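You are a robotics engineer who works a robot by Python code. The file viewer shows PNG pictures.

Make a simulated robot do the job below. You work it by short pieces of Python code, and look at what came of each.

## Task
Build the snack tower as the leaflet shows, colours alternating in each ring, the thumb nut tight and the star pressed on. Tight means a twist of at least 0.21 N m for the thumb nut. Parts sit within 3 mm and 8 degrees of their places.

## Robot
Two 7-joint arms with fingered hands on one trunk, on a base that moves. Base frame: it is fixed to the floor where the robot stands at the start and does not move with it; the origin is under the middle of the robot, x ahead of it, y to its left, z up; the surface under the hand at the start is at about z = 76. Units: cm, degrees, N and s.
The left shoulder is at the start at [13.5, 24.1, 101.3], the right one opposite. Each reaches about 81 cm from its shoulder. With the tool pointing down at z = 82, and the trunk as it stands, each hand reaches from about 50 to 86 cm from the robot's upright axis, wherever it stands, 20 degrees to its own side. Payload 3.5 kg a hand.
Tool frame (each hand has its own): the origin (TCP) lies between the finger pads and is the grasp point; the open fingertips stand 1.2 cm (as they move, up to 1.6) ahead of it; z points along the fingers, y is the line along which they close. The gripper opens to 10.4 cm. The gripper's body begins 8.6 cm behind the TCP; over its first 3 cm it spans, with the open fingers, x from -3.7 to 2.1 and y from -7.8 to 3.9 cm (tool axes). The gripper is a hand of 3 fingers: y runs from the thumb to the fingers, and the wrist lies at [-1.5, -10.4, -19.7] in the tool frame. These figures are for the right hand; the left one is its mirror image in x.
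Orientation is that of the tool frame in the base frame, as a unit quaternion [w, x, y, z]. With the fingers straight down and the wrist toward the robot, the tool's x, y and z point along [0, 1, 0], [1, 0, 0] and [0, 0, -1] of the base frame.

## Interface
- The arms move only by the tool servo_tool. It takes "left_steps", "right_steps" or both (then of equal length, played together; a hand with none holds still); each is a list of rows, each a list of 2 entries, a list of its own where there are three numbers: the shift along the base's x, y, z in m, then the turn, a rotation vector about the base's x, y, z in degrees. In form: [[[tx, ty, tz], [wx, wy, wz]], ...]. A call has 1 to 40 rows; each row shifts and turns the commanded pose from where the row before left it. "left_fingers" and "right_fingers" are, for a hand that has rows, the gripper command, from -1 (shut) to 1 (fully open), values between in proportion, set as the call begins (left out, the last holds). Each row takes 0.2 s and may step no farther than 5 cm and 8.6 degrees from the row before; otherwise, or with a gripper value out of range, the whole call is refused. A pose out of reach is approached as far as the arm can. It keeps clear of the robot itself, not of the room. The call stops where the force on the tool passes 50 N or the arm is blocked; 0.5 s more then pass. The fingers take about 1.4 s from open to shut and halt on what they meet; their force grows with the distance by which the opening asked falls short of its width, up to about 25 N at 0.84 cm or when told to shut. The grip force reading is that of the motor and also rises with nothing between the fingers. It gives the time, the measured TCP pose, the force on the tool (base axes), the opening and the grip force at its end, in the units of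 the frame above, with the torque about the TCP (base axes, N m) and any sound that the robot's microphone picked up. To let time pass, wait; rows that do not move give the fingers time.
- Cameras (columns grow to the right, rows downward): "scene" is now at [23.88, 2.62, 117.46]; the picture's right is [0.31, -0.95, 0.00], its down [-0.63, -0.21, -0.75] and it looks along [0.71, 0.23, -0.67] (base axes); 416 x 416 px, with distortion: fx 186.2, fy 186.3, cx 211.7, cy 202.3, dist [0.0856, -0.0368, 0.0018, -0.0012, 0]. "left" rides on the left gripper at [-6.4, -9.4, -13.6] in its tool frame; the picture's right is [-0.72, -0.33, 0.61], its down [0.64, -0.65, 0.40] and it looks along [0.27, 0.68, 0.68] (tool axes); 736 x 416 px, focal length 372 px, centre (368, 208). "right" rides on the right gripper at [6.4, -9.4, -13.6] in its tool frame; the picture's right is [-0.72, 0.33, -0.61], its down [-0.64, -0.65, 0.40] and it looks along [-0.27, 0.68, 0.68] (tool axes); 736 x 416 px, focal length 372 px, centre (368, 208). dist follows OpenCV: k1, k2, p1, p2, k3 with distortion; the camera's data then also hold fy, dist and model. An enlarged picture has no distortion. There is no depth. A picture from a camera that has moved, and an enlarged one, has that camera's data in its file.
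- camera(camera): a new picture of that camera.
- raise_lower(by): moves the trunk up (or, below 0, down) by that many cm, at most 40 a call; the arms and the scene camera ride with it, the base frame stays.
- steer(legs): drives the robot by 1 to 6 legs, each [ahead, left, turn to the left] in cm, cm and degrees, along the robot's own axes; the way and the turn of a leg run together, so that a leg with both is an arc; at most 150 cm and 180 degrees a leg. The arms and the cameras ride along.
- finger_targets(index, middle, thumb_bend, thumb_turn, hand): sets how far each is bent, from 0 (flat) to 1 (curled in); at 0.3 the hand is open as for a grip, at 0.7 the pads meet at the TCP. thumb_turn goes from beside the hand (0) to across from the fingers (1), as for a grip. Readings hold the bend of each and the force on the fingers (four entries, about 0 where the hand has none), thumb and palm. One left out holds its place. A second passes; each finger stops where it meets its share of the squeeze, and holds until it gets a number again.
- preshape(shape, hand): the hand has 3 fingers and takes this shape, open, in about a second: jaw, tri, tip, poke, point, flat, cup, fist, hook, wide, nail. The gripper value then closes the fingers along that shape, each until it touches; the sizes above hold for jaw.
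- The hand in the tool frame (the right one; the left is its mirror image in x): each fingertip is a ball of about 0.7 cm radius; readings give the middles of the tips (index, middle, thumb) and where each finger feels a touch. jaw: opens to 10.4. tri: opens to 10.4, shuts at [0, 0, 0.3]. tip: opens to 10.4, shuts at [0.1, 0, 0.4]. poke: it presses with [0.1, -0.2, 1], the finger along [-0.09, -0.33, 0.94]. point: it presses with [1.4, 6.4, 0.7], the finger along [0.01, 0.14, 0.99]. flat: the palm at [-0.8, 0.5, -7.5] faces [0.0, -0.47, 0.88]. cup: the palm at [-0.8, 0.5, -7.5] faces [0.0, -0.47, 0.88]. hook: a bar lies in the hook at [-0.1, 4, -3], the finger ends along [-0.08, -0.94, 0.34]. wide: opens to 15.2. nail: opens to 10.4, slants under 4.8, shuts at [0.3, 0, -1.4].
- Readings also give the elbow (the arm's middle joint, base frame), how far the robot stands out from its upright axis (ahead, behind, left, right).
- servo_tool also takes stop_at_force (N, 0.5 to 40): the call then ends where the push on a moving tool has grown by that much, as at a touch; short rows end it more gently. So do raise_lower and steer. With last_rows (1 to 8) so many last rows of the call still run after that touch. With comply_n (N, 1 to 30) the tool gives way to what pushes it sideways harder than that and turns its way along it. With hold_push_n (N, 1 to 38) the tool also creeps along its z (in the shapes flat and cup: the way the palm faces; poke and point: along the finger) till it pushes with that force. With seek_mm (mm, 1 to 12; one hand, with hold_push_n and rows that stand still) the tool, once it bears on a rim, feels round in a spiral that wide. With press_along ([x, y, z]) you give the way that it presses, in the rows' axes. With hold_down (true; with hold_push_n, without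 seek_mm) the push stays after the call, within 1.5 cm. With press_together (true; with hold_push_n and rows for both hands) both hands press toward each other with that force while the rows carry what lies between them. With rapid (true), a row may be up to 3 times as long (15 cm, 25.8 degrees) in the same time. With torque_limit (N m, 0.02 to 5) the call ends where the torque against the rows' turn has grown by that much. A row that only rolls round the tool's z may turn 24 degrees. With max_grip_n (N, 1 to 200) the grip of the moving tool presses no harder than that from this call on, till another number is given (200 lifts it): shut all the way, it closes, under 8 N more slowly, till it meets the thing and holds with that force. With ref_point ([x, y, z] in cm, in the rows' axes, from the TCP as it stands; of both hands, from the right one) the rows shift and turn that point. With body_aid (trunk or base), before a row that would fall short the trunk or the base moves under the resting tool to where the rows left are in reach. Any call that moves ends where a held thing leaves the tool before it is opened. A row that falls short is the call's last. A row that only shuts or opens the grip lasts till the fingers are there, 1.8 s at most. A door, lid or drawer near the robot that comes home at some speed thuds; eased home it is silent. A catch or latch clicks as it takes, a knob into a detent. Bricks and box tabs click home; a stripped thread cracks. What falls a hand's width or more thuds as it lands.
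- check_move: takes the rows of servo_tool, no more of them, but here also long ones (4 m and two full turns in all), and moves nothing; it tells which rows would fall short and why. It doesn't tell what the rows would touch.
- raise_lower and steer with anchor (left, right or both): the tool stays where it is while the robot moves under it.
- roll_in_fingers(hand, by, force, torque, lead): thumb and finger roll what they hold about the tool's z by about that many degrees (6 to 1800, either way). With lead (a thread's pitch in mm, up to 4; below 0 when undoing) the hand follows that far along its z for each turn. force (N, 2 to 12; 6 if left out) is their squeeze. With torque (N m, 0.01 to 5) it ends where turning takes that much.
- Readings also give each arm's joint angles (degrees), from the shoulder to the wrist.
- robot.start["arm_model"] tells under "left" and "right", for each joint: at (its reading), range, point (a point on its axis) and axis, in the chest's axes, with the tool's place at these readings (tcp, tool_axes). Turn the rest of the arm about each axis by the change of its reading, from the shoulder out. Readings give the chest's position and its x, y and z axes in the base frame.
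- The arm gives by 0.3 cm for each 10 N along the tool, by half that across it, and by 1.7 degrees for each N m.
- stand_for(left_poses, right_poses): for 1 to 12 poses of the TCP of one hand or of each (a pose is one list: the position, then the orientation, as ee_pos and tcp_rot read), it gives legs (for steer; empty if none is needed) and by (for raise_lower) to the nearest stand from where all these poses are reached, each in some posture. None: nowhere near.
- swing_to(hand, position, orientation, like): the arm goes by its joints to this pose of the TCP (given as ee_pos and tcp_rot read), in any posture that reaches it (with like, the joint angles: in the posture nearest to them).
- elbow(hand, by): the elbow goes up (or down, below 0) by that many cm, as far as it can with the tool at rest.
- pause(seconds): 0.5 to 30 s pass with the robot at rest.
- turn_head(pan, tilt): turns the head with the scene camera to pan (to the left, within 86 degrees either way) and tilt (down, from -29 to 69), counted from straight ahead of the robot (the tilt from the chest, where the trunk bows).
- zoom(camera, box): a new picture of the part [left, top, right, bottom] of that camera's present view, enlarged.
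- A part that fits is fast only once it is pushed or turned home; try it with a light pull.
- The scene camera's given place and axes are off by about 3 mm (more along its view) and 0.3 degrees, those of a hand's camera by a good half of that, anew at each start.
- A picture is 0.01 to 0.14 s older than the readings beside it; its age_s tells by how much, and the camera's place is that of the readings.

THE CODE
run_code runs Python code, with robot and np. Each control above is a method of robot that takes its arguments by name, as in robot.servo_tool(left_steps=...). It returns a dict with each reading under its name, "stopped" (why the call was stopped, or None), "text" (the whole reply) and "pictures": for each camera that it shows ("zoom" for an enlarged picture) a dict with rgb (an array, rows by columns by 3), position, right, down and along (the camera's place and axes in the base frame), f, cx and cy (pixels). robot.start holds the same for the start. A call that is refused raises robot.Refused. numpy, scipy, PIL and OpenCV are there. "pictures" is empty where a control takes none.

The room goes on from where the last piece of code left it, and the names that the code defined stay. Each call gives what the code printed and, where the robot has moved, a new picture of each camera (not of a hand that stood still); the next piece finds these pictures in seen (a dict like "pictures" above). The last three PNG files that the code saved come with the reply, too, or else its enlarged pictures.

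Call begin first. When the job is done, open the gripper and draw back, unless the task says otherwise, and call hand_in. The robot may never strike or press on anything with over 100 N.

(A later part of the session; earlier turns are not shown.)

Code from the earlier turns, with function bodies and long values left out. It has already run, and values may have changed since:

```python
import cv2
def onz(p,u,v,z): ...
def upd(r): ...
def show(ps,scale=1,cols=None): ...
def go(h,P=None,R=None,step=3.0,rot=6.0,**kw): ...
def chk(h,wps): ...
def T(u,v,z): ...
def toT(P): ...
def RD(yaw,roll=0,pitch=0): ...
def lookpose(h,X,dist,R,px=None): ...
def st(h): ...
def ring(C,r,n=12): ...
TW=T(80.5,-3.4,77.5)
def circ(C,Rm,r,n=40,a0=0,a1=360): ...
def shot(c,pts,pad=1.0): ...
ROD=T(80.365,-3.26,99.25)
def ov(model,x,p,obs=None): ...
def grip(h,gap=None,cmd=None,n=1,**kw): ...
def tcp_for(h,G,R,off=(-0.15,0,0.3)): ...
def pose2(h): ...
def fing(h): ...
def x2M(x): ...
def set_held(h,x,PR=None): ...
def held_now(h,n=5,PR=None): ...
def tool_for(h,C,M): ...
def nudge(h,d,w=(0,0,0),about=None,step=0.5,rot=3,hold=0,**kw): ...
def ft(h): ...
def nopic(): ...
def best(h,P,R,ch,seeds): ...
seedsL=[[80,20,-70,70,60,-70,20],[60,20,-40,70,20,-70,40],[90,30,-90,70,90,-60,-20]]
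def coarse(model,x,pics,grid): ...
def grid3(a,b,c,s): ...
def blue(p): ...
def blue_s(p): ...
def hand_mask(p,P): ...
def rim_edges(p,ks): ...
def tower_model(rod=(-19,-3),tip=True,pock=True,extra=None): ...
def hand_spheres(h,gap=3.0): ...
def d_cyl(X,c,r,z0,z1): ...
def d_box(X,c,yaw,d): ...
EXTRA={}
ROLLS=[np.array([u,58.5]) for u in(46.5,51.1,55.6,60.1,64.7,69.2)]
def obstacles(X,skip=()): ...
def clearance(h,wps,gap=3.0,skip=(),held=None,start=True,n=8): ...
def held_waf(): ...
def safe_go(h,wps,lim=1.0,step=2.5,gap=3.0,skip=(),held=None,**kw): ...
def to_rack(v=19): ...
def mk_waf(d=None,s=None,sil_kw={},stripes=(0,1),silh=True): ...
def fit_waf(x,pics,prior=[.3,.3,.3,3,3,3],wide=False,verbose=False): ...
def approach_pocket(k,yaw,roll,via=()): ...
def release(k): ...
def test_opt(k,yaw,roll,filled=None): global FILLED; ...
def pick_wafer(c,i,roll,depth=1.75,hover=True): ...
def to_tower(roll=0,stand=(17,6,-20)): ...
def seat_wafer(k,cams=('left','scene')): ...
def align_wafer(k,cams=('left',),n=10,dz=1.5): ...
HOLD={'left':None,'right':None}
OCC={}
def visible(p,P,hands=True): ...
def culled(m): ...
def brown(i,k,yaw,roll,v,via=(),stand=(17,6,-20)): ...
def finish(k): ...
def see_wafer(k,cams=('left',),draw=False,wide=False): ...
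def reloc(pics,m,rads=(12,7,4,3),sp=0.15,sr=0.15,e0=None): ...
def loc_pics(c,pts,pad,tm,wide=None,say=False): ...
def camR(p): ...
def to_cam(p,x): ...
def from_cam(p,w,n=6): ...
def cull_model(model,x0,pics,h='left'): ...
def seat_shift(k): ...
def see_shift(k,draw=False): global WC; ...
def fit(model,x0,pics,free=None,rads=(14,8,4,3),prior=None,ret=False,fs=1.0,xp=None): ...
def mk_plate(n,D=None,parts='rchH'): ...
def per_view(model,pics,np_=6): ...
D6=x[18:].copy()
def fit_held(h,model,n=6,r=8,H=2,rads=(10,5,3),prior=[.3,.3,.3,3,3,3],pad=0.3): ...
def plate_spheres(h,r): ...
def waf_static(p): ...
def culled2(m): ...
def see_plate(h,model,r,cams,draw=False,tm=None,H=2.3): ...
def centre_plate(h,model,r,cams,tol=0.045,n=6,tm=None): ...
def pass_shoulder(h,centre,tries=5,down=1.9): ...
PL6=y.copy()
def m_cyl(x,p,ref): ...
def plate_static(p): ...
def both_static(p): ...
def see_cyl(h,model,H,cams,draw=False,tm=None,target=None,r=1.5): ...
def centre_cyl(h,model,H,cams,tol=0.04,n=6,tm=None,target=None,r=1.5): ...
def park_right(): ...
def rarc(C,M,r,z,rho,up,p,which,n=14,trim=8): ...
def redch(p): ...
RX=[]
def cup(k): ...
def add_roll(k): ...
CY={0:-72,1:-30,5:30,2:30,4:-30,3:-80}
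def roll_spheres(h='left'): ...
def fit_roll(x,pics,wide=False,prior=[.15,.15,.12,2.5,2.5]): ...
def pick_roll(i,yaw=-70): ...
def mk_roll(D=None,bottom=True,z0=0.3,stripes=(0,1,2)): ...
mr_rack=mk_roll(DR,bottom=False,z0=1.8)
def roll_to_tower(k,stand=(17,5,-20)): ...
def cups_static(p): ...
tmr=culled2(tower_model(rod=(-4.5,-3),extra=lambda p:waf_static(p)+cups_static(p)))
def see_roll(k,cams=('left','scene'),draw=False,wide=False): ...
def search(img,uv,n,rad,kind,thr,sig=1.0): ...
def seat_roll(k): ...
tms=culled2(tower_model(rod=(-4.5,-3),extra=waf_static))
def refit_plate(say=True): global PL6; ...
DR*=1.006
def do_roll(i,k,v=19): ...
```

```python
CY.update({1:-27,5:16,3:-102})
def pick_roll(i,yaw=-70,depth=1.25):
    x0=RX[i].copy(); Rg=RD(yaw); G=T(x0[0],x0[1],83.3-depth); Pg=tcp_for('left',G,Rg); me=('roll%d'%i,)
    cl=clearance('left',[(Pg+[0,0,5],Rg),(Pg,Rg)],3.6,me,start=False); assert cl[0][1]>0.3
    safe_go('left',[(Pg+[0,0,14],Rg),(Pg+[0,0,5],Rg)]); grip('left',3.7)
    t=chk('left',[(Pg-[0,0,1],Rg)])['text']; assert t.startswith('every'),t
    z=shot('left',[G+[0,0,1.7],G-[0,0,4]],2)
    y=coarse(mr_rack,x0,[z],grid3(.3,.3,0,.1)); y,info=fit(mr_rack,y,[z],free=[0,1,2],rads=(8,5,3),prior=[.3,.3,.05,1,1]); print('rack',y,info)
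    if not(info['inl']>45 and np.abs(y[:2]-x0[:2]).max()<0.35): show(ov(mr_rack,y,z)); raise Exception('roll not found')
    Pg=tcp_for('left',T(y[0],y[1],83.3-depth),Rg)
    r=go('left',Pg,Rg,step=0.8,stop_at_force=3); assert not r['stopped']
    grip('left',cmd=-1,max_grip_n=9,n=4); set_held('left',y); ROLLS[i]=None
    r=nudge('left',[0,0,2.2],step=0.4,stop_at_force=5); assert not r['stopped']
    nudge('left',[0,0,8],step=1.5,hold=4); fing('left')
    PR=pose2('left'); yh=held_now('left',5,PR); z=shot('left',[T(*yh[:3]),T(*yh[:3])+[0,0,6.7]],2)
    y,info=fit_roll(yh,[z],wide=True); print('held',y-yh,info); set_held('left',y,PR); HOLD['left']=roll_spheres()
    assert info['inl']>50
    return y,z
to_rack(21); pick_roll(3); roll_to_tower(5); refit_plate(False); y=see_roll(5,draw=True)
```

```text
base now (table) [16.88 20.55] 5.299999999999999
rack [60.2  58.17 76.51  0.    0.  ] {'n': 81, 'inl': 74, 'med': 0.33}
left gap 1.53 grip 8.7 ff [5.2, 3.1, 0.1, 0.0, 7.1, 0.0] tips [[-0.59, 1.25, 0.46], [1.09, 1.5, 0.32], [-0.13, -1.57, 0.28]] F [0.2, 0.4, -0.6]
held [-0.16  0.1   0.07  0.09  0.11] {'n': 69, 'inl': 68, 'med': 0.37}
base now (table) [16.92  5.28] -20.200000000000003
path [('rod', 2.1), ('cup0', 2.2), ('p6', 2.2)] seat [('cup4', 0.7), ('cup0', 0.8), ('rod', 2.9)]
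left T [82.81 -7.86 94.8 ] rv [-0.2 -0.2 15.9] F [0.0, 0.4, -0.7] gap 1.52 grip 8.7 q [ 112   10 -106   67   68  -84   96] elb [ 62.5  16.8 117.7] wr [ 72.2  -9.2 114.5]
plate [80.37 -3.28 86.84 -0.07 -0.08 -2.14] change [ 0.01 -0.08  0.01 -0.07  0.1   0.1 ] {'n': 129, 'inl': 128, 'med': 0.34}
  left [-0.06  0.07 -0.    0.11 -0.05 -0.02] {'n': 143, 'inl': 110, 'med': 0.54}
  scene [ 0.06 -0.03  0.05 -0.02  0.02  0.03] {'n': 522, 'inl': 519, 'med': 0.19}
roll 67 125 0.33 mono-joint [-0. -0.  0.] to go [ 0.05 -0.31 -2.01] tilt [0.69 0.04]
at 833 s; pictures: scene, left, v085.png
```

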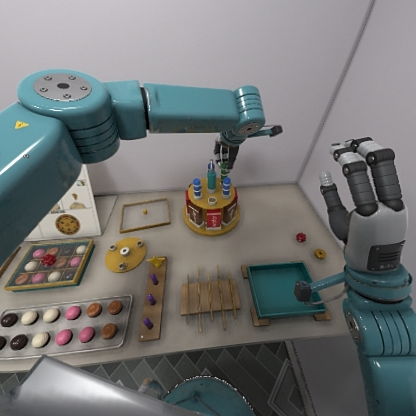

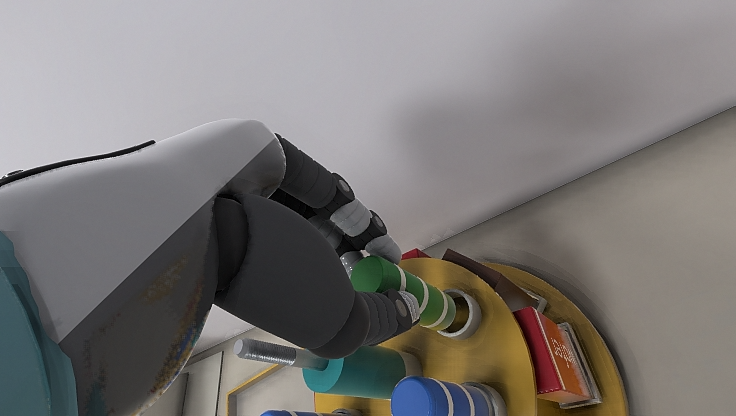

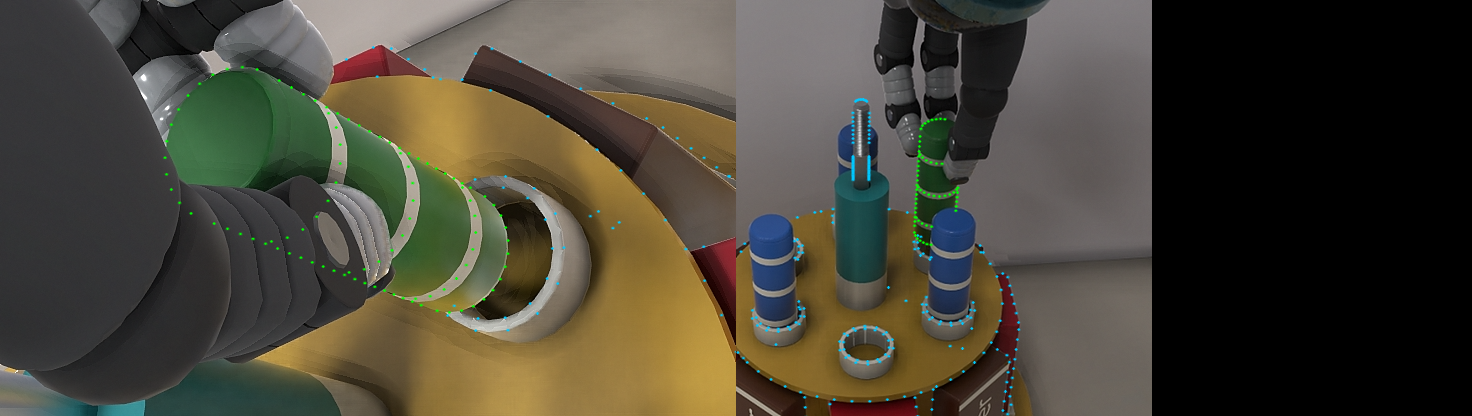

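```python
seat_roll(5)
do_roll(4,1,23); seat_roll(1)
show(shot('scene',[TW+[0,0,20],TW+[0,0,8]],9))
```

```text
roll 66 125 0.33 mono-joint [ 0. -0.  0.] to go [ 0.05 -0.31 -2.01] tilt [ 0.73 -0.01]
roll 70 126 0.33 mono-joint [-0.01 -0.01  0.03] to go [ 0.05 -0.13 -1.47] tilt [0.31 0.04]
roll 69 124 0.32 mono-joint [ 0.    0.   -0.01] to go [-0.03  0.   -1.46] tilt [0.27 0.01]
STOPPED: stopped in row 15 (left hand): the force on the tool changed by as much as was asked; the commanded pose now lies on the row's line, as far along as the tool got
left [82.86 -8.18 92.84] F [ 0.2  -0.03  1.2 ] T [-0.04 -0.    0.01] gap 1.54 [4.4, 3.3, 0.0, 0.1, 7.4, 0.0]
went down 1.37 of 1.46
base now (table) [16.95 22.75] 5.0
rack [64.79 58.18 76.47  0.    0.  ] {'n': 81, 'inl': 71, 'med': 0.33}
left gap 1.48 grip 6.4 ff [4.0, 2.3, 0.0, 0.0, 5.8, 0.0] tips [[-0.62, 1.17, 0.43], [1.06, 1.11, 0.45], [-0.05, -1.88, 0.25]] F [0.1, -0.2, -0.5]
held [ 0.05  0.16  0.03  0.61 -0.04] {'n': 75, 'inl': 69, 'med': 0.55}
base now (table) [17.07  5.4 ] -19.8
path [('cup0', 2.1), ('p6', 2.2), ('cup2', 2.5)] seat [('cup0', 0.6), ('cup2', 0.8), ('teal', 2.9)]
left T [83.29  0.66 94.74] rv [ -0.6  -0.2 -27.1] F [-0.2, -0.9, 0.3] gap 1.29 grip 6.3 q [108  40 -97  92  67 -61  52] elb [ 62.9  32.6 115.4] wr [ 74.6   7.2 114.3]
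plate [80.33 -3.19 86.83 -0.16 -0.12 -1.98] change [-0.03  0.09 -0.01 -0.08 -0.04  0.16] {'n': 124, 'inl': 124, 'med': 0.31}
roll 71 119 0.36 mono-joint [-0.01 -0.    0.03] to go [-0.18  0.28 -1.91] tilt [-1.48 -0.37]
roll 73 122 0.38 mono-joint [-0.01  0.    0.02] to go [-0.18  0.28 -1.91] tilt [-1.47 -0.36]
roll 72 115 0.3 mono-joint [-0.01 -0.    0.03] to go [ 0.04  0.   -1.52] tilt [-0.07 -0.02]
STOPPED: stopped in row 15 (left hand): the force on the tool changed by as much as was asked; the commanded pose now lies on the row's line, as far along as the tool got
left [83.18  0.86 92.93] F [-0.04 -0.3   0.9 ] T [ 0.01 -0.02  0.03] gap 1.26 [4.6, 2.7, 0.0, 0.0, 5.8, 0.0]
went down 1.42 of 1.52
at 881 s; pictures: scene, left, v086.png
```

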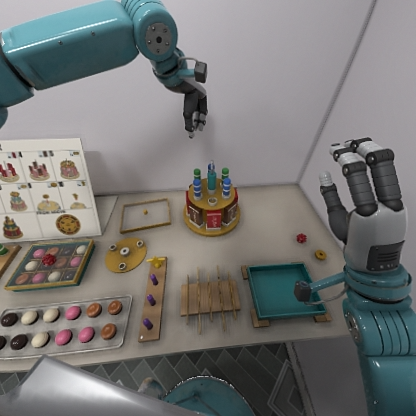

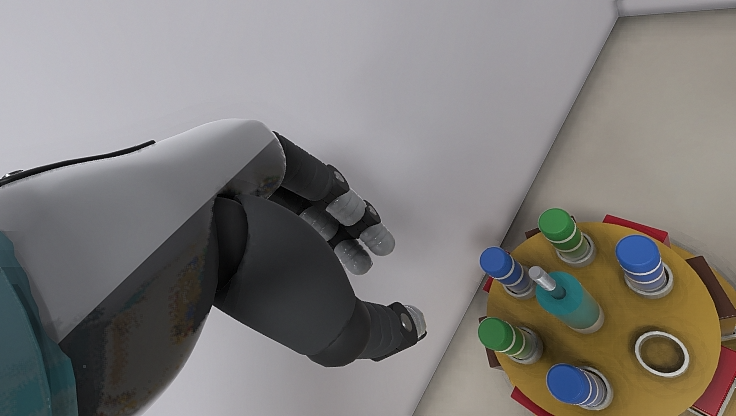

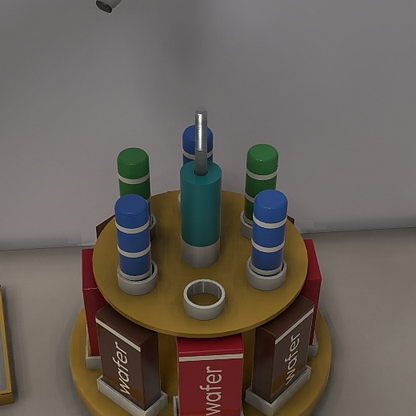

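```python
do_roll(5,3,25); seat_roll(3)
safe_go('left',[(T(72,14,108),RD(-50,0,-10))])
refit_plate(False)
pics=[loc_pics(c,np.vstack([ring(TW+[0,0,10],6.5),ring(TW+[0,0,17],6.5)]),0.5,tmr,wide=ring(TW+[0,0,10.5],8.5),say=True) for c in('left','scene')]
ms=mk_roll(DR,bottom=False,z0=1.6,stripes=(0,1)); RS={}
for k in range(6):
    x0=np.r_[toT(cup(k)),0,0]; keep=OCC.pop('cup%d'%k); m=cull_model(ms,x0,pics); OCC['cup%d'%k]=keep
    x,info=fit(m,x0,pics,rads=(6,4,3),prior=[.1,.1,.3,3,3]); RS[k]=x; print(k,'off',x[:3]-x0[:3],'tilt',x[3:],info)
P3=T(66.5,25,76); s3=shot('scene',ring(P3,7),0.5)
show([pics[0],s3])
```

```text
base now (table) [17.21 24.92] 4.6
rack [69.37 58.33 76.48  0.    0.  ] {'n': 80, 'inl': 69, 'med': 0.41}
left gap 1.52 grip 9.4 ff [5.5, 3.3, 0.0, 0.0, 8.5, 0.0] tips [[-0.58, 1.49, 0.42], [1.03, 1.4, 0.39], [-0.13, -1.43, 0.28]] F [0.3, 0.3, 0.5]
held [-0.07  0.03  0.2   2.58  0.02] {'n': 76, 'inl': 73, 'med': 0.49}
base now (table) [17.01  5.02] -19.8
path [('p6', 2.2), ('cup4', 2.2), ('cup2', 2.3)] seat [('cup2', 0.6), ('cup4', 0.8), ('rod', 2.6)]
left T [75.16 -2.94 94.49] rv [  -2.6   -0.8 -102.3] F [0.8, 0.2, -0.3] gap 1.27 grip 8.4 q [ 96  37 -80  78 112 -67 -45] elb [ 63.1  30.6 111.2] wr [ 79.1   7.8 113.8]
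plate [80.33 -3.21 86.83 -0.13 -0.25 -1.95] change [-0.   -0.02  0.    0.03 -0.13  0.04] {'n': 108, 'inl': 106, 'med': 0.33}
roll 71 151 0.46 mono-joint [-0.01  0.03  0.06] to go [-0.12  0.06 -1.62] tilt [-1.23  1.03]
roll 74 151 0.45 mono-joint [-0.01  0.02  0.04] to go [-0.12  0.06 -1.62] tilt [-1.25  1.05]
roll 70 145 0.43 mono-joint [-0.01  0.03  0.05] to go [ 0.09  0.12 -1.69] tilt [-1.69  1.78]
roll 69 144 0.43 mono-joint [-0.01  0.03  0.06] to go [ 0.03  0.01 -1.52] tilt [-0.43  0.86]
STOPPED: stopped in row 15 (left hand): the force on the tool changed by as much as was asked; the commanded pose now lies on the row's line, as far along as the tool got
left [75.01 -2.97 93.  ] F [ 0.59 -0.09 -0.3 ] T [-0.02  0.    0.01] gap 1.3 [6.4, 4.5, 0.0, 0.0, 8.9, 0.0]
went down 1.48 of 1.52
plate [80.31 -3.21 86.83 -0.15 -0.15 -2.14] change [-0.02  0.   -0.   -0.02  0.1  -0.2 ] {'n': 121, 'inl': 119, 'med': 0.25}
  left [-0.01  0.17  0.11  0.06  0.02  0.03] {'n': 500, 'inl': 486, 'med': 0.25}
  scene [ 0.    0.01 -0.02  0.01  0.04  0.01] {'n': 569, 'inl': 557, 'med': 0.2}
0 off [ 0.04 -0.02  0.06] tilt [0.85 0.27] {'n': 109, 'inl': 104, 'med': 0.38}
1 off [0.07 0.03 0.05] tilt [0.34 0.28] {'n': 128, 'inl': 127, 'med': 0.24}
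2 off [0.05 0.1  0.05] tilt [0.16 0.37] {'n': 148, 'inl': 141, 'med': 0.24}
3 off [0.14 0.02 0.04] tilt [0.06 0.32] {'n': 147, 'inl': 138, 'med': 0.27}
4 off [0.11 0.03 0.07] tilt [0.04 0.1 ] {'n': 137, 'inl': 135, 'med': 0.27}
5 off [0.08 0.01 0.05] tilt [-0.03  0.35] {'n': 114, 'inl': 107, 'med': 0.29}
at 925 s; pictures: scene, left, v087.png
```

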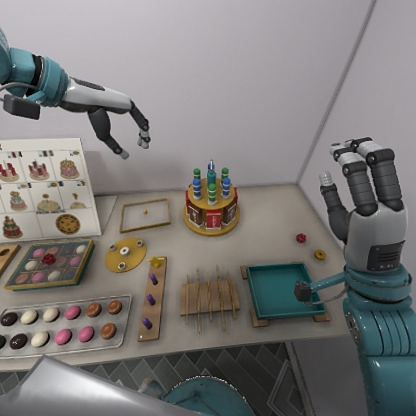

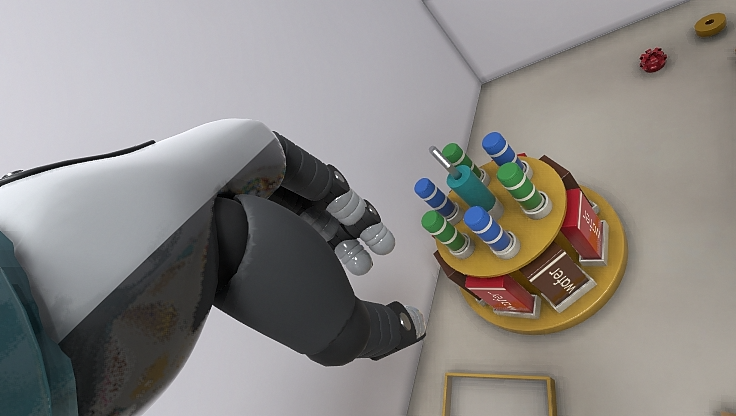

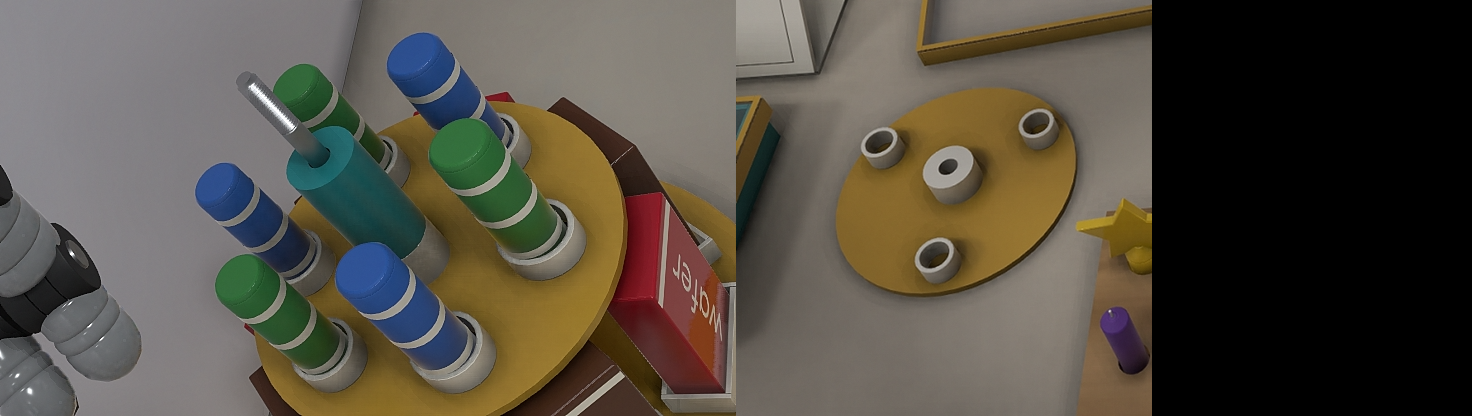

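```python
hub=toT(onz(s3,949-736,166,78.3)); print(hub)
cups=np.array([toT(onz(s3,u-736,v,77.5)) for u,v in[(881,143),(1039,124),(935,256)]])-hub; print(np.hypot(cups[:,0],cups[:,1]),np.degrees(np.arctan2(cups[:,1],cups[:,0])))
P3=T(hub[0],hub[1],76); PP=[s3]
for R,d in[(RD(-60,-10),29),(RD(-25,0),29)]:
    P=lookpose('left',P3+[0,0,1],d,R,(530,190)); print(toT(P))
    safe_go('left',[(P+[0,0,2],R)]); st('left'); PP.append(shot('left',ring(P3,7),0.3))
D3=np.array([6.3,0.28,np.hypot(cups[:,0],cups[:,1]).mean(),0.9,0.7,1.45,1.39,2.27,0.445]); mp3f=mk_plate(3)
xs=[]
for p in PP:
    y=coarse(mk_plate(3,D3,'ch'),[hub[0],hub[1],76.1,0,0,60],[p],grid3(.4,.4,0,.1))
    y,info=fit(mp3f,np.r_[y,D3],[p],free=[0,1,5,6,8,9,10,11,13],rads=(14,8,5,3)); xs.append(y); print(y,info)
show([ov(mp3f,y,p) for y,p in zip(xs[1:],PP[1:])])
```

```text
[66.31 23.78 78.3 ]
[4.65 4.52 4.33] [  62.55  -54.6  -178.68]
[72.23 33.91 86.38]
left T [72.31 33.93 88.39] rv [ -9.1   5.2 -59.6] F [0.8, -0.7, 0.2] gap 2.51 grip 0.1 q [ 91  94 -91  95 124 -58 -48] elb [ 44.8  52.8 112.6] wr [ 71.3  45.5 107.4]
[64.59 33.85 88.01]
left T [64.66 33.97 89.92] rv [  0.1  -0.1 -25.1] F [-0.3, 0.4, -0.2] gap 2.51 grip 0.1 q [ 90 118 -90 136  74 -44  20] elb [ 32.7  54.8 114.8] wr [ 55.7  39.8 109.6]
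[66.53 24.02 76.1   0.    0.   63.51  5.75  0.28  4.49  0.87  0.66  1.41  1.39  1.81  0.45] {'n': 159, 'inl': 142, 'med': 0.14}
[66.54 21.68 76.1   0.    0.   63.58  4.1   0.28  5.13  1.    0.77 -2.03  1.39 -1.58  0.45] {'n': 127, 'inl': 113, 'med': 0.12}
[68.11 22.95 76.1   0.    0.   63.47  4.11  0.28  5.11  0.99  0.76 -2.13  1.39 -1.67  0.45] {'n': 130, 'inl': 115, 'med': 0.12}
at 930 s; pictures: scene, left, v088.png
```

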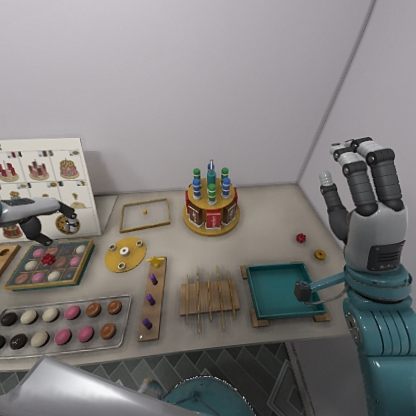

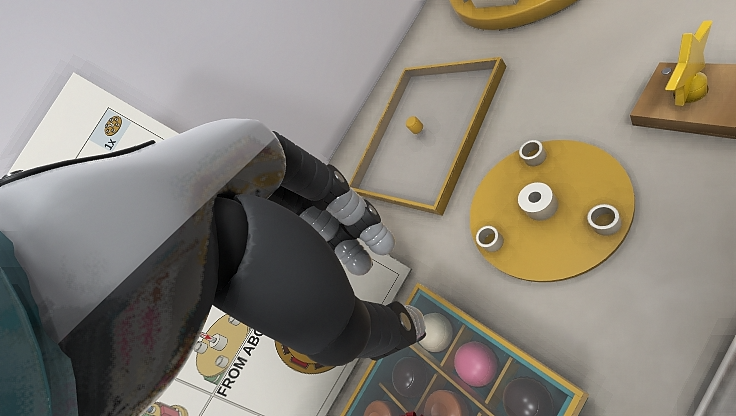

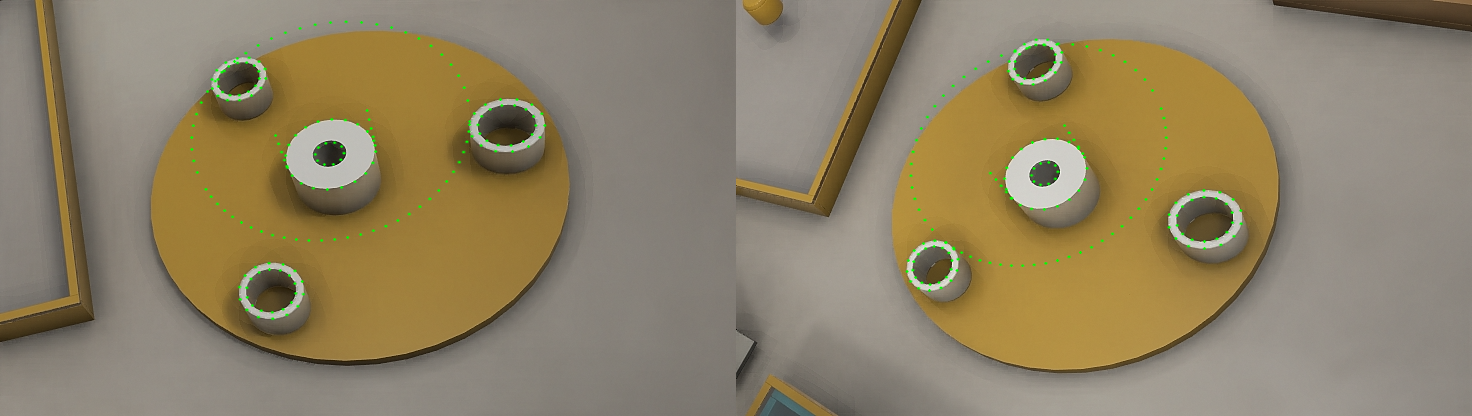

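```python
D3=np.array([5.75,0.28,4.477,0.87,0.66,1.45,1.2,1.8,0.445]); xs=[]
for p in PP:
    y=coarse(mk_plate(3,D3,'ch'),[66.53,24.02,76.1,0,0,63.5],[p],grid3(.3,.3,0,.1))
    y,info=fit(mk_plate(3,D3,'ch'),y,[p],rads=(8,5,3),prior=[.3,.3,.2,.3,.3,2]); xs.append(y); print(y,info)
mv=per_view(mp3f,PP)
x,info=fit(mv,np.r_[np.concatenate(xs),D3],PP,free=[i for i in range(27) if i not in(20,23)],rads=(8,5,3,2),prior=[.3,.3,.3,.2,.2,1]*3+[.3]*9)
print(x[:18].reshape(3,6),np.round(x[18:],3).tolist(),info)
show([ov(mv,x,p) for p in PP[1:]])
```

```text
[66.47 23.97 76.17  0.    0.02 63.51] {'n': 114, 'inl': 114, 'med': 0.15}
[66.25 24.02 76.27  0.06 -0.07 63.59] {'n': 114, 'inl': 114, 'med': 0.27}
[66.26 24.11 76.21  0.1   0.05 63.46] {'n': 114, 'inl': 114, 'med': 0.28}
[[66.42 23.94 76.23 -0.05  0.1  63.5 ]
 [66.25 24.02 76.27  0.11 -0.1  63.6 ]
 [66.27 24.11 76.21  0.14  0.09 63.45]] [5.729, 0.325, 4.477, 0.871, 0.668, 1.45, 1.19, 1.853, 0.447] {'n': 541, 'inl': 510, 'med': 0.14}
at 930 s; pictures: v089.png
```

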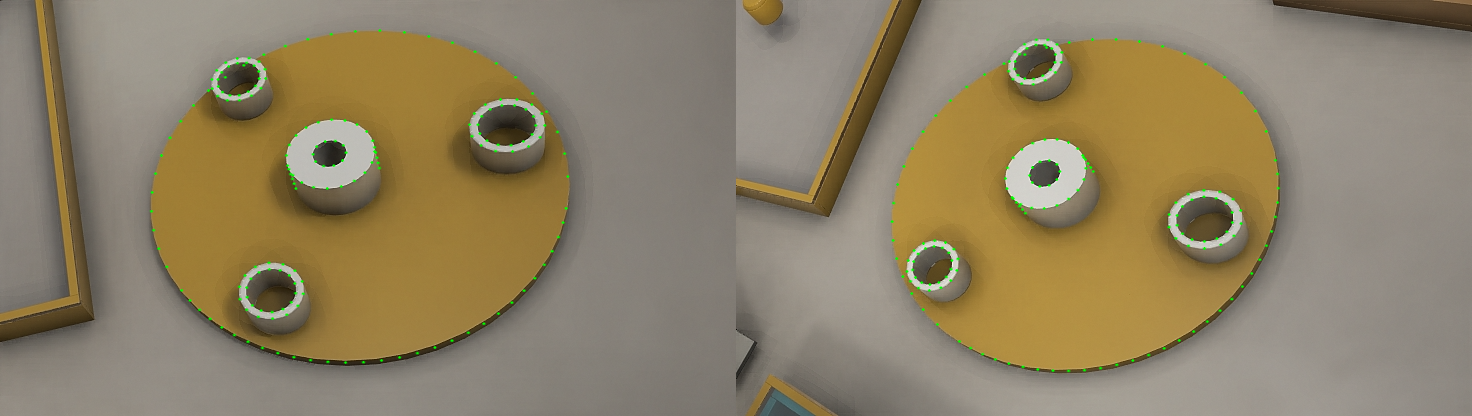

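```python
def goldch(p):
    L=cv2.cvtColor(p['rgb'].astype(np.float32)/255,cv2.COLOR_RGB2Lab).astype(float); return 3*L[...,2]
def mk_plate3(D=None):
    m0=mk_plate(3,D,'chH')
    def m(x,p,ref):
        d=x[6:15] if D is None else D; C,M=x2M(x[:6])
        return [(*circ(C+M@[0,0,d[1]],M,d[0],60),goldch,'pos',3)]+m0(x,p,ref)
    return m
mv=per_view(mk_plate3(),PP); x[19]=0.3
x,info=fit(mv,x,PP,free=[i for i in range(27) if i not in(19,20)],rads=(5,3,2),prior=[.3,.3,.3,.2,.2,1]*3+[.3]*9)
print(x[:18].reshape(3,6),np.round(x[18:],3).tolist(),info)
D3=x[18:].copy(); mp3=mk_plate3(D3); X3=np.r_[66.28,24.06,76.1,0,0,63.5]
Rg=RD(-35); grip('left',3.8)
Pg=tcp_for('left',T(X3[0],X3[1],76.4+0.95),Rg)
safe_go('left',[(Pg+[0,0,4],Rg)],gap=3.8); st('left')
z=shot('left',ring(T(*X3[:3]),6),0.3); y,info=fit(mp3,X3,[z],rads=(10,5,3),prior=[.3,.3,.3,.3,.3,1]); print(y,info); assert info['inl']>80
Pg=tcp_for('left',T(y[0],y[1],76.4+0.95),Rg)
r=go('left',Pg+[0,0,0.7],Rg,step=0.6,stop_at_force=2.5); assert not r['stopped']
r=nudge('left',[0,0,-1.2],step=0.08,stop_at_force=1.8); ft('left')
nudge('left',[0,0,0.1],hold=1)
z=shot('left',ring(T(*X3[:3]),6),0.3); y,info=fit(mp3,y,[z],rads=(10,5,3),prior=[.3,.3,.3,.3,.3,1]); print(y,info,toT(pose2('left')[0]))
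show([ov(mp3,y,z),shot('scene',ring(T(*X3[:3]),4),0.3)])
```

```text
[[66.44 23.94 76.17 -0.05  0.08 63.5 ]
 [66.25 24.02 76.22  0.05 -0.09 63.6 ]
 [66.27 24.11 76.16  0.07  0.   63.47]] [5.767, 0.3, 4.477, 0.871, 0.668, 1.493, 1.19, 1.901, 0.447] {'n': 539, 'inl': 536, 'med': 0.09}
left T [66.06 23.82 81.56] rv [ -0.2   0.1 -35. ] F [0.0, -0.4, 0.3] gap 3.38 grip 0.0 q [  86   94 -103  134   44  -39   44] elb [ 44.4  52.9 111.9] wr [ 58.5  31.2 101.3]
[66.29 23.95 76.17  0.02 -0.11 63.54] {'n': 145, 'inl': 139, 'med': 0.12}
STOPPED: stopped in row 12 (left hand): the force on the tool changed by as much as was asked; the commanded pose now lies on the row's line, as far along as the tool got
left [66.16 23.93 77.61] F [-0.35  0.35  0.2 ] T [-0.01 -0.03  0.01] gap 3.82 [0.1, 0.0, 0.1, 0.1, 0.1, 0.1]
[66.27 23.88 76.23  0.02 -0.05 63.31] {'n': 121, 'inl': 117, 'med': 0.11} [66.12 23.77 77.78]
at 942 s; pictures: scene, left, v090.png
```

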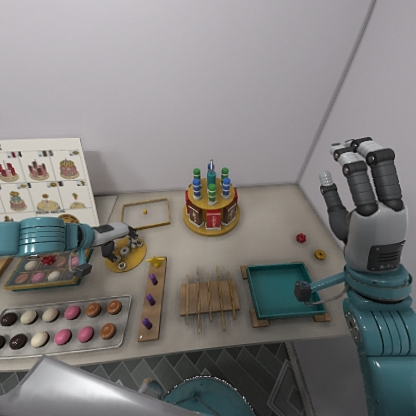

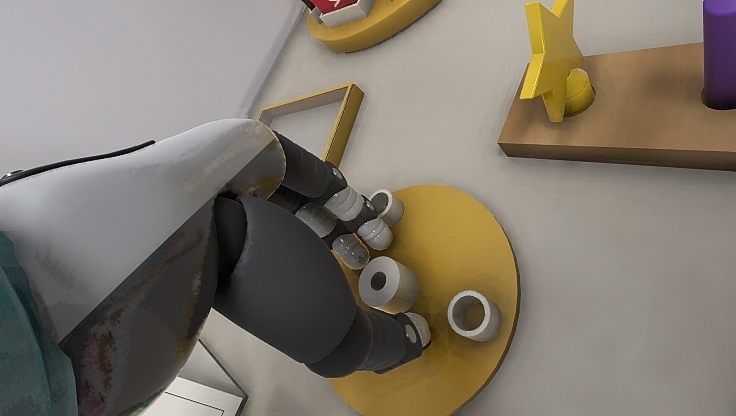

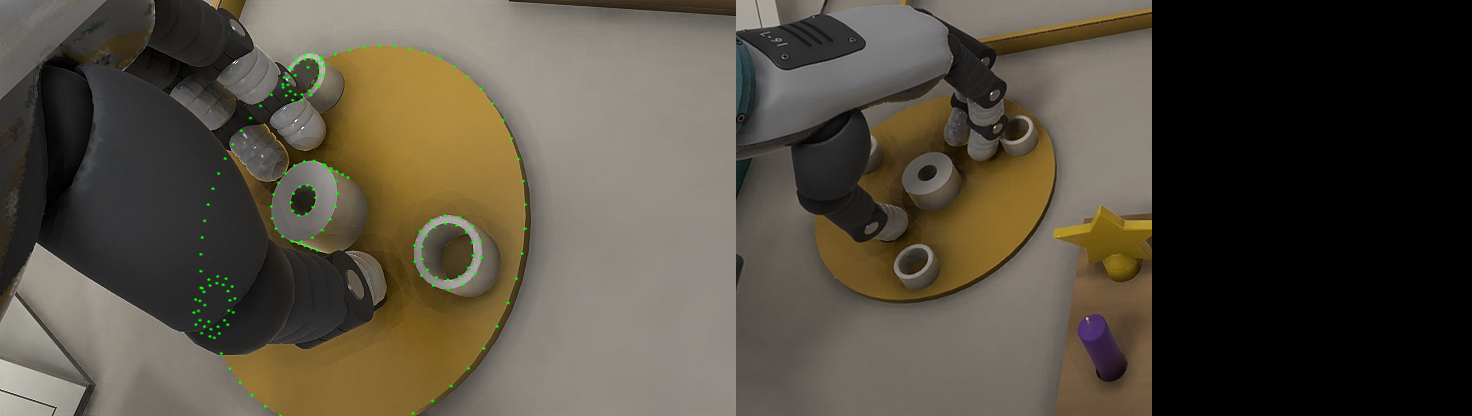

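```python
import inspect
st('left'); 
```

```text
left T [66.15 23.72 77.87] rv [  0.2  -0.3 -35. ] F [-0.8, 0.1, -0.4] gap 3.82 grip 0.1 q [  82   90 -106  130   32  -35   54] elb [ 46.2  52.1 111. ] wr [58.4 31.  97.4]
at 942 s; pictures: none, as the robot has not moved
```

```python
print(y)
r=grip('left',cmd=-1,max_grip_n=12,n=4); fing('left'); ft('left')
```

```text
[66.27 23.88 76.23  0.02 -0.05 63.31]
left gap 1.53 grip 11.8 ff [6.8, 4.9, 0.0, 0.1, 11.3, 0.1] tips [[-0.58, 1.36, 0.42], [1.12, 1.4, 0.45], [0.0, -1.78, 0.25]] F [0.3, -0.8, -0.4]
left [66.15 23.72 77.86] F [ 0.18 -0.83 -0.4 ] T [ 0.01  0.02 -0.02] gap 1.53 [6.8, 4.9, 0.0, 0.1, 11.3, 0.1]
at 944 s; pictures: scene, left
```

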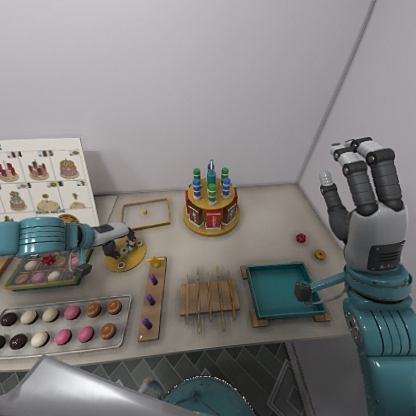

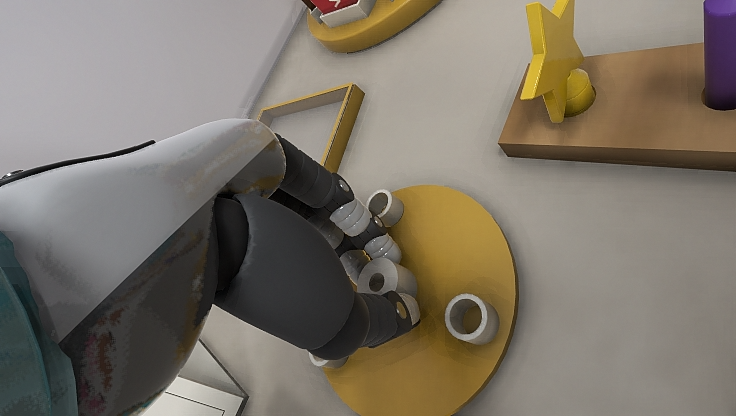

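```python
set_held('left',y)
y0,z=fit_held('left',mp3,r=6)
r=nudge('left',[0,0,2.0],step=0.4,hold=3); ft('left')
upd(robot.pause(seconds=1.5))
y1,z=fit_held('left',mp3,r=6); fing('left')
show([ov(mp3,y1,z)]); nopic()
```

```text
held [66.29 23.94 76.26 -0.36  0.59 62.21] change [ 0.02  0.06  0.03 -0.38  0.64 -1.1 ] {'n': 124, 'inl': 121, 'med': 0.12}
left [66.2  23.72 79.74] F [-0.03  0.51  0.1 ] T [ 0.02 -0.01  0.  ] gap 1.45 [6.7, 4.2, 0.0, 0.0, 10.9, 0.0]
held [66.35 23.83 78.2   0.85  0.16 63.02] change [-0.01 -0.02 -0.02  1.21 -0.45  0.83] {'n': 122, 'inl': 119, 'med': 0.14}
left gap 1.44 grip 11.9 ff [6.4, 4.9, 0.0, 0.0, 11.7, 0.1] tips [[-0.8, 1.29, 0.37], [1.15, 1.31, 0.43], [-0.05, -1.73, 0.27]] F [0.3, 0.1, -0.3]
at 947 s; pictures: scene, left, v091.png, v092.png
```

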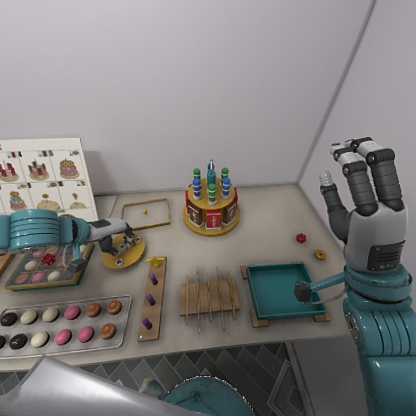

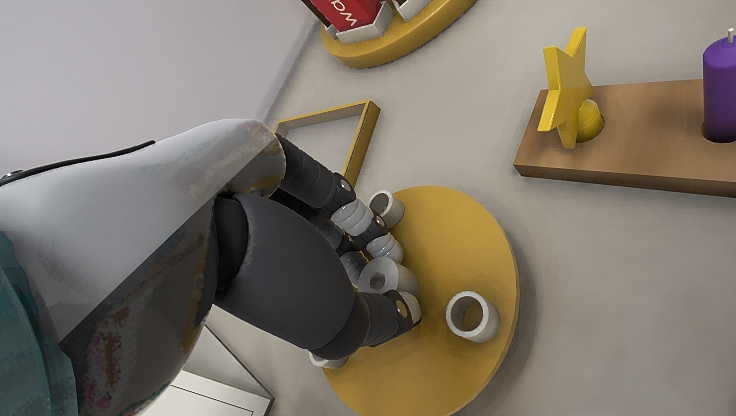

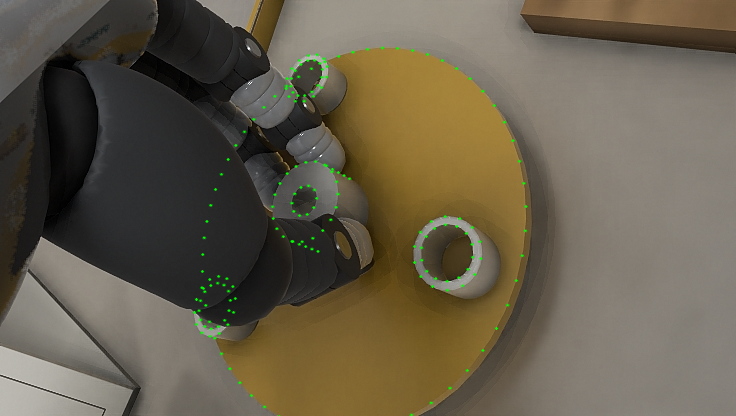

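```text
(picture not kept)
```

```python
HOLD['left']=plate_spheres('left',5.77)
print(list(EXTRA.keys()) if hasattr(EXTRA,'keys') else EXTRA)
yh=held_now('left',6); print(yh)
def plate_at(u,v,z,yaw):
    C,M=x2M(np.array([u,v,z,0,0,yaw])); return tool_for('left',C,M)
W=[plate_at(66.3,23.8,90,63),plate_at(68,21,103.5,61),plate_at(80.365,-3.26,102.8,58.3)]
print(clearance('left',W,1.5,(),None)[:4]); print(chk('left',W)['text'][:300])
W2=W+[plate_at(80.365,-3.26,94.4,58.3)]
print(chk('left',W2)['text'][:300])
```

```text
['p6', 'star', 'candles', 'teal', 'cup0', 'cup4', 'cup2', 'cup5', 'cup1', 'cup3']
[66.35 23.83 78.2   0.85  0.16 63.02]
[('table', 2.6), ('rod', 4.0), ('star', 5.8)]
every row is in reach
left fingertips at the last pose, as now bent (base frame): [[80.5, 7.1, 104.0], [81.5, 8.7, 104.0], [78.3, 9.2, 104.0]]
every row is in reach
left fingertips at the last pose, as now bent (base frame): [[80.5, 7.1, 95.6], [81.5, 8.7, 95.6], [78.3, 9.2, 95.6]]
at 947 s; pictures: scene
```

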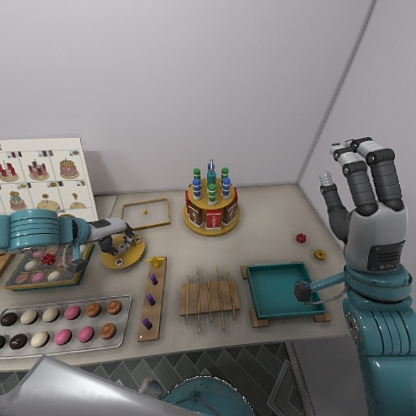

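```python
r=safe_go('left',W,lim=1.5,step=1.8,gap=1.5,held=HOLD['left']); st('left')
upd(robot.pause(seconds=1.0))
y,z=fit_held('left',mp3,r=6)
y=see_plate('left',mp3,5.8,('scene','left'),draw=True,tm=tms); nopic()
```

```text
left T [ 80.12  -3.34 104.49] rv [ -0.2  -1.1 -39.9] F [0.6, 0.3, 0.0] gap 1.25 grip 11.4 q [108  35 -78  90  73 -75  35] elb [ 63.3  29.9 115.9] wr [ 72.8   4.8 123.9]
held [ 80.35  -3.07 102.87  -1.22  -1.07  57.31] change [ 0.06  0.12 -0.03 -0.94 -1.01 -0.82] {'n': 125, 'inl': 117, 'med': 0.15}
  scene [0.03 0.   0.09 0.03 0.04 0.07] {'n': 217, 'inl': 214, 'med': 0.25}
  left [-0.04  0.13  0.04 -0.04 -0.02  0.09] {'n': 72, 'inl': 67, 'med': 0.33}
plate off [0.02 0.34 3.59] [-1.11 -0.99 57.28] {'n': 257, 'inl': 252, 'med': 0.33} single [array([ 0.07,  0.01, -0.03]), array([ 0.02, -0.01, -0.02])]
at 955 s; pictures: scene, left, v093.png, v094.png
```

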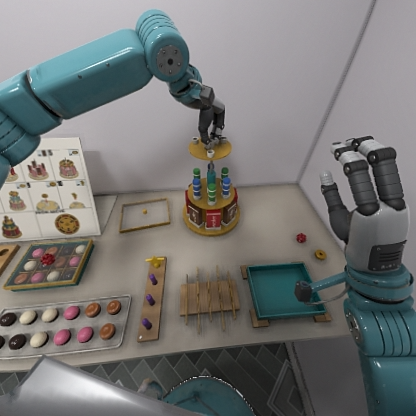

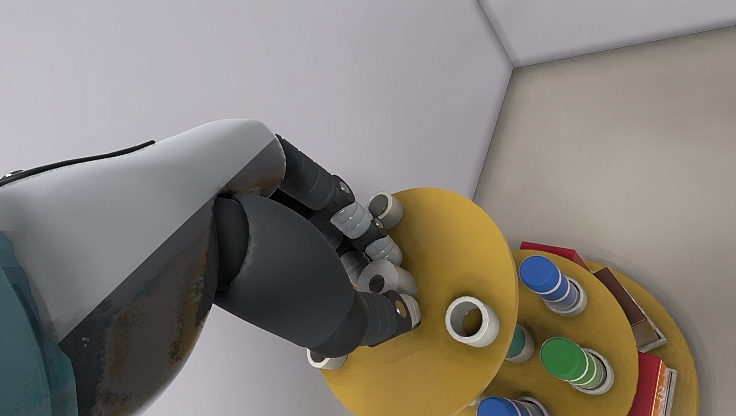

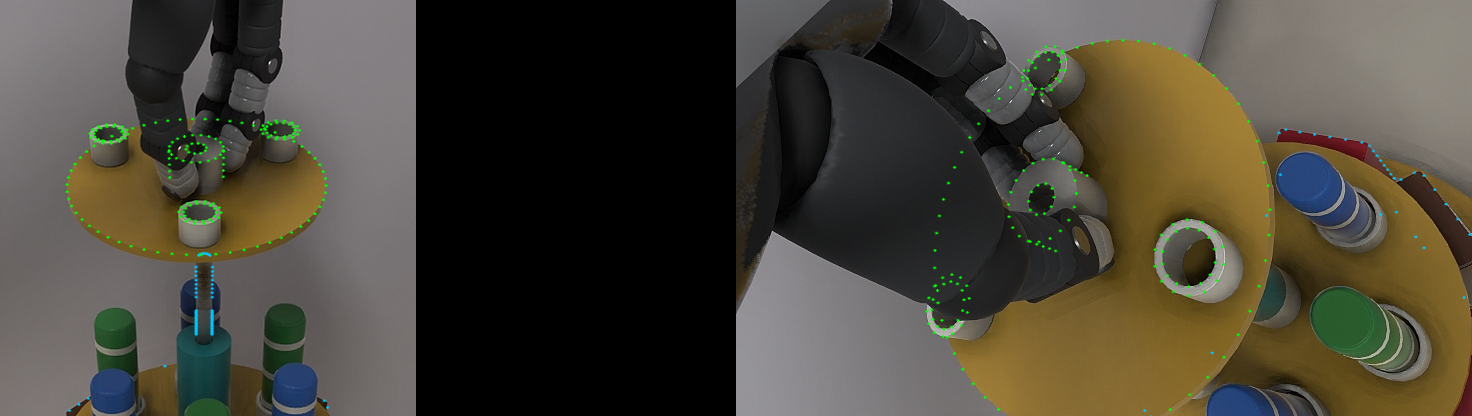

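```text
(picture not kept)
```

```python
nudge('left',[0,-0.25,-2.9],[0.9,0.8,0.8],about=T(*y[:3]),hold=2)
y=centre_plate('left',mp3,5.8,('scene','left'),tm=tms); fing('left')
y=see_plate('left',mp3,5.8,('scene','left'),draw=True,tm=tms); nopic()
```

```text
plate off [0.01 0.07 0.7 ] [ 0.22 -0.56 58.1 ] {'n': 251, 'inl': 244, 'med': 0.4} single [array([ 0.08,  0.  , -0.03]), array([ 0.03, -0.01, -0.05])]
plate off [ 0.03 -0.01  0.68] [ 0.16 -0.59 58.14] {'n': 251, 'inl': 246, 'med': 0.24} single [array([ 0.04,  0.01, -0.02]), array([ 0.  , -0.  , -0.01])]
left gap 1.25 grip 11.8 ff [6.8, 5.0, 0.0, 0.0, 11.0, 0.0] tips [[-0.63, 1.16, 0.36], [1.04, 1.34, 0.39], [-0.02, -1.75, 0.26]] F [-0.4, -0.2, -1.2]
  scene [-0.01 -0.04  0.08 -0.01  0.08  0.04] {'n': 199, 'inl': 195, 'med': 0.24}
  left [-0.02  0.08  0.03 -0.04 -0.01  0.08] {'n': 82, 'inl': 76, 'med': 0.29}
plate off [ 0.02 -0.01  0.69] [ 0.18 -0.55 58.14] {'n': 255, 'inl': 247, 'med': 0.3} single [array([ 0.09,  0.  , -0.04]), array([ 0.01, -0.01, -0.02])]
at 957 s; pictures: scene, left, v095.png, v096.png
```

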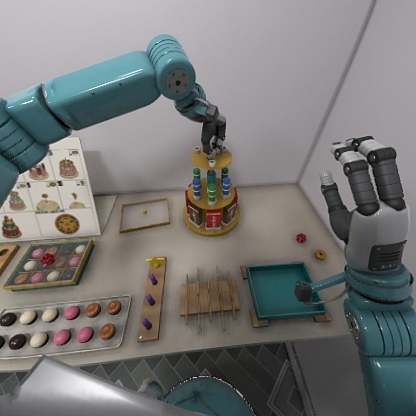

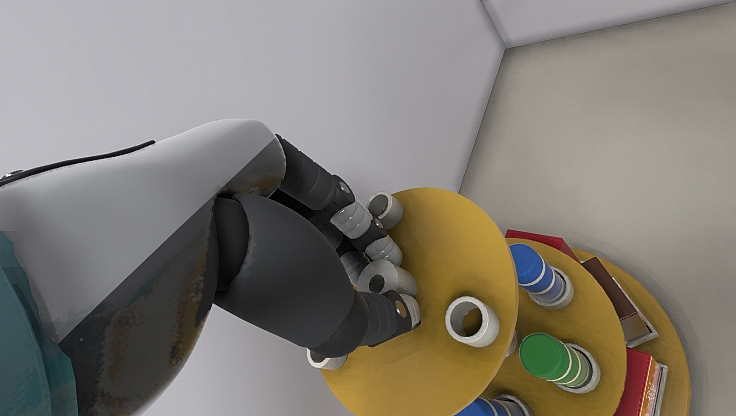

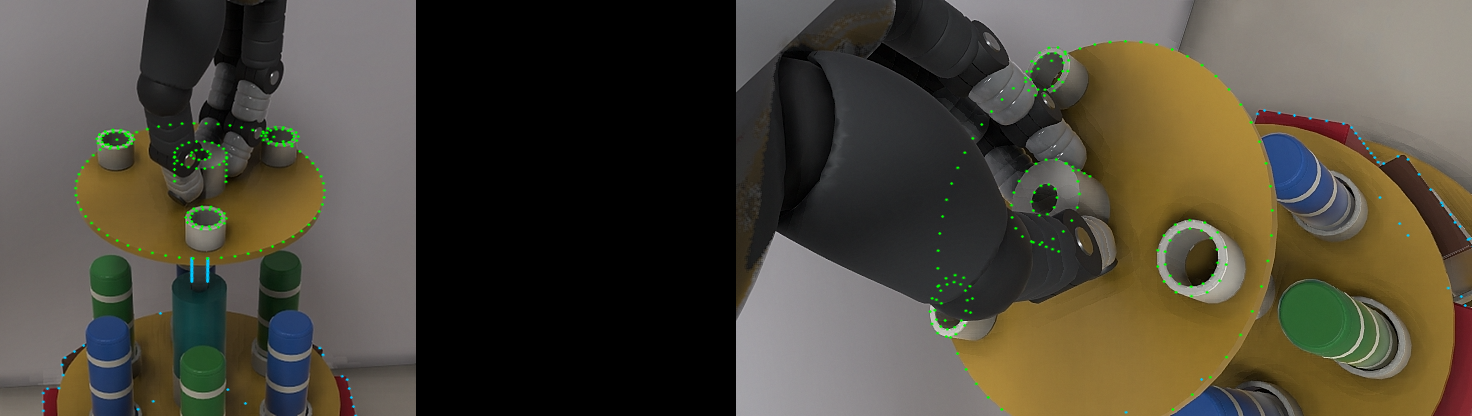

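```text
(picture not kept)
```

```python
r=nudge('left',[0,0,-2.7],step=0.12,stop_at_force=2.4); print(r['stopped']); ft('left'); print(held_now('left',6))
y=see_plate('left',mp3,5.8,('scene','left'),draw=True,tm=tms); nopic()
```

```text
None
left [80.23 -3.6  98.77] F [-0.08  0.11 -0.2 ] T [-0.02  0.   -0.03] gap 1.36 [7.4, 5.4, 0.1, 0.0, 11.9, 0.1]
[80.38 -3.31 97.16  0.22 -0.58 58.09]
  scene [-0.01 -0.03  0.05 -0.01  0.08  0.06] {'n': 169, 'inl': 163, 'med': 0.24}
  left [-0.06  0.08 -0.02 -0.03 -0.01  0.04] {'n': 112, 'inl': 101, 'med': 0.34}
plate off [-0.02 -0.05 -2.  ] [ 1.65  0.02 59.32] {'n': 253, 'inl': 242, 'med': 0.35} single [array([ 0.11,  0.  , -0.05]), array([ 0.03, -0.01, -0.04])]
at 962 s; pictures: scene, left, v097.png, v098.png
```

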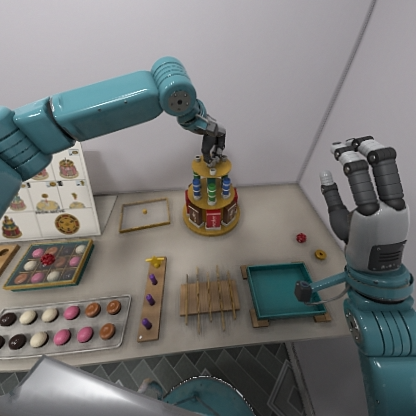

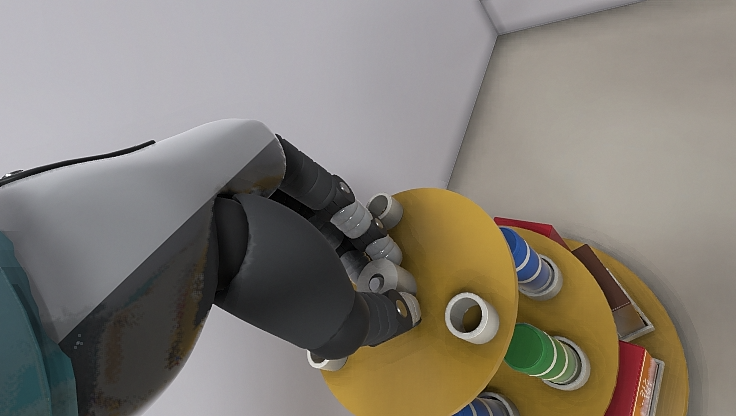

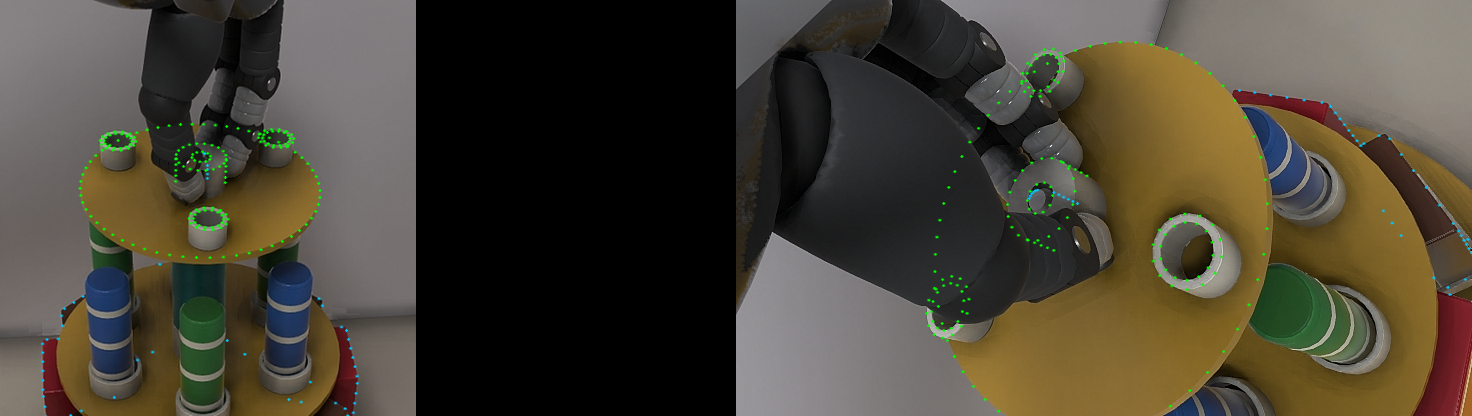

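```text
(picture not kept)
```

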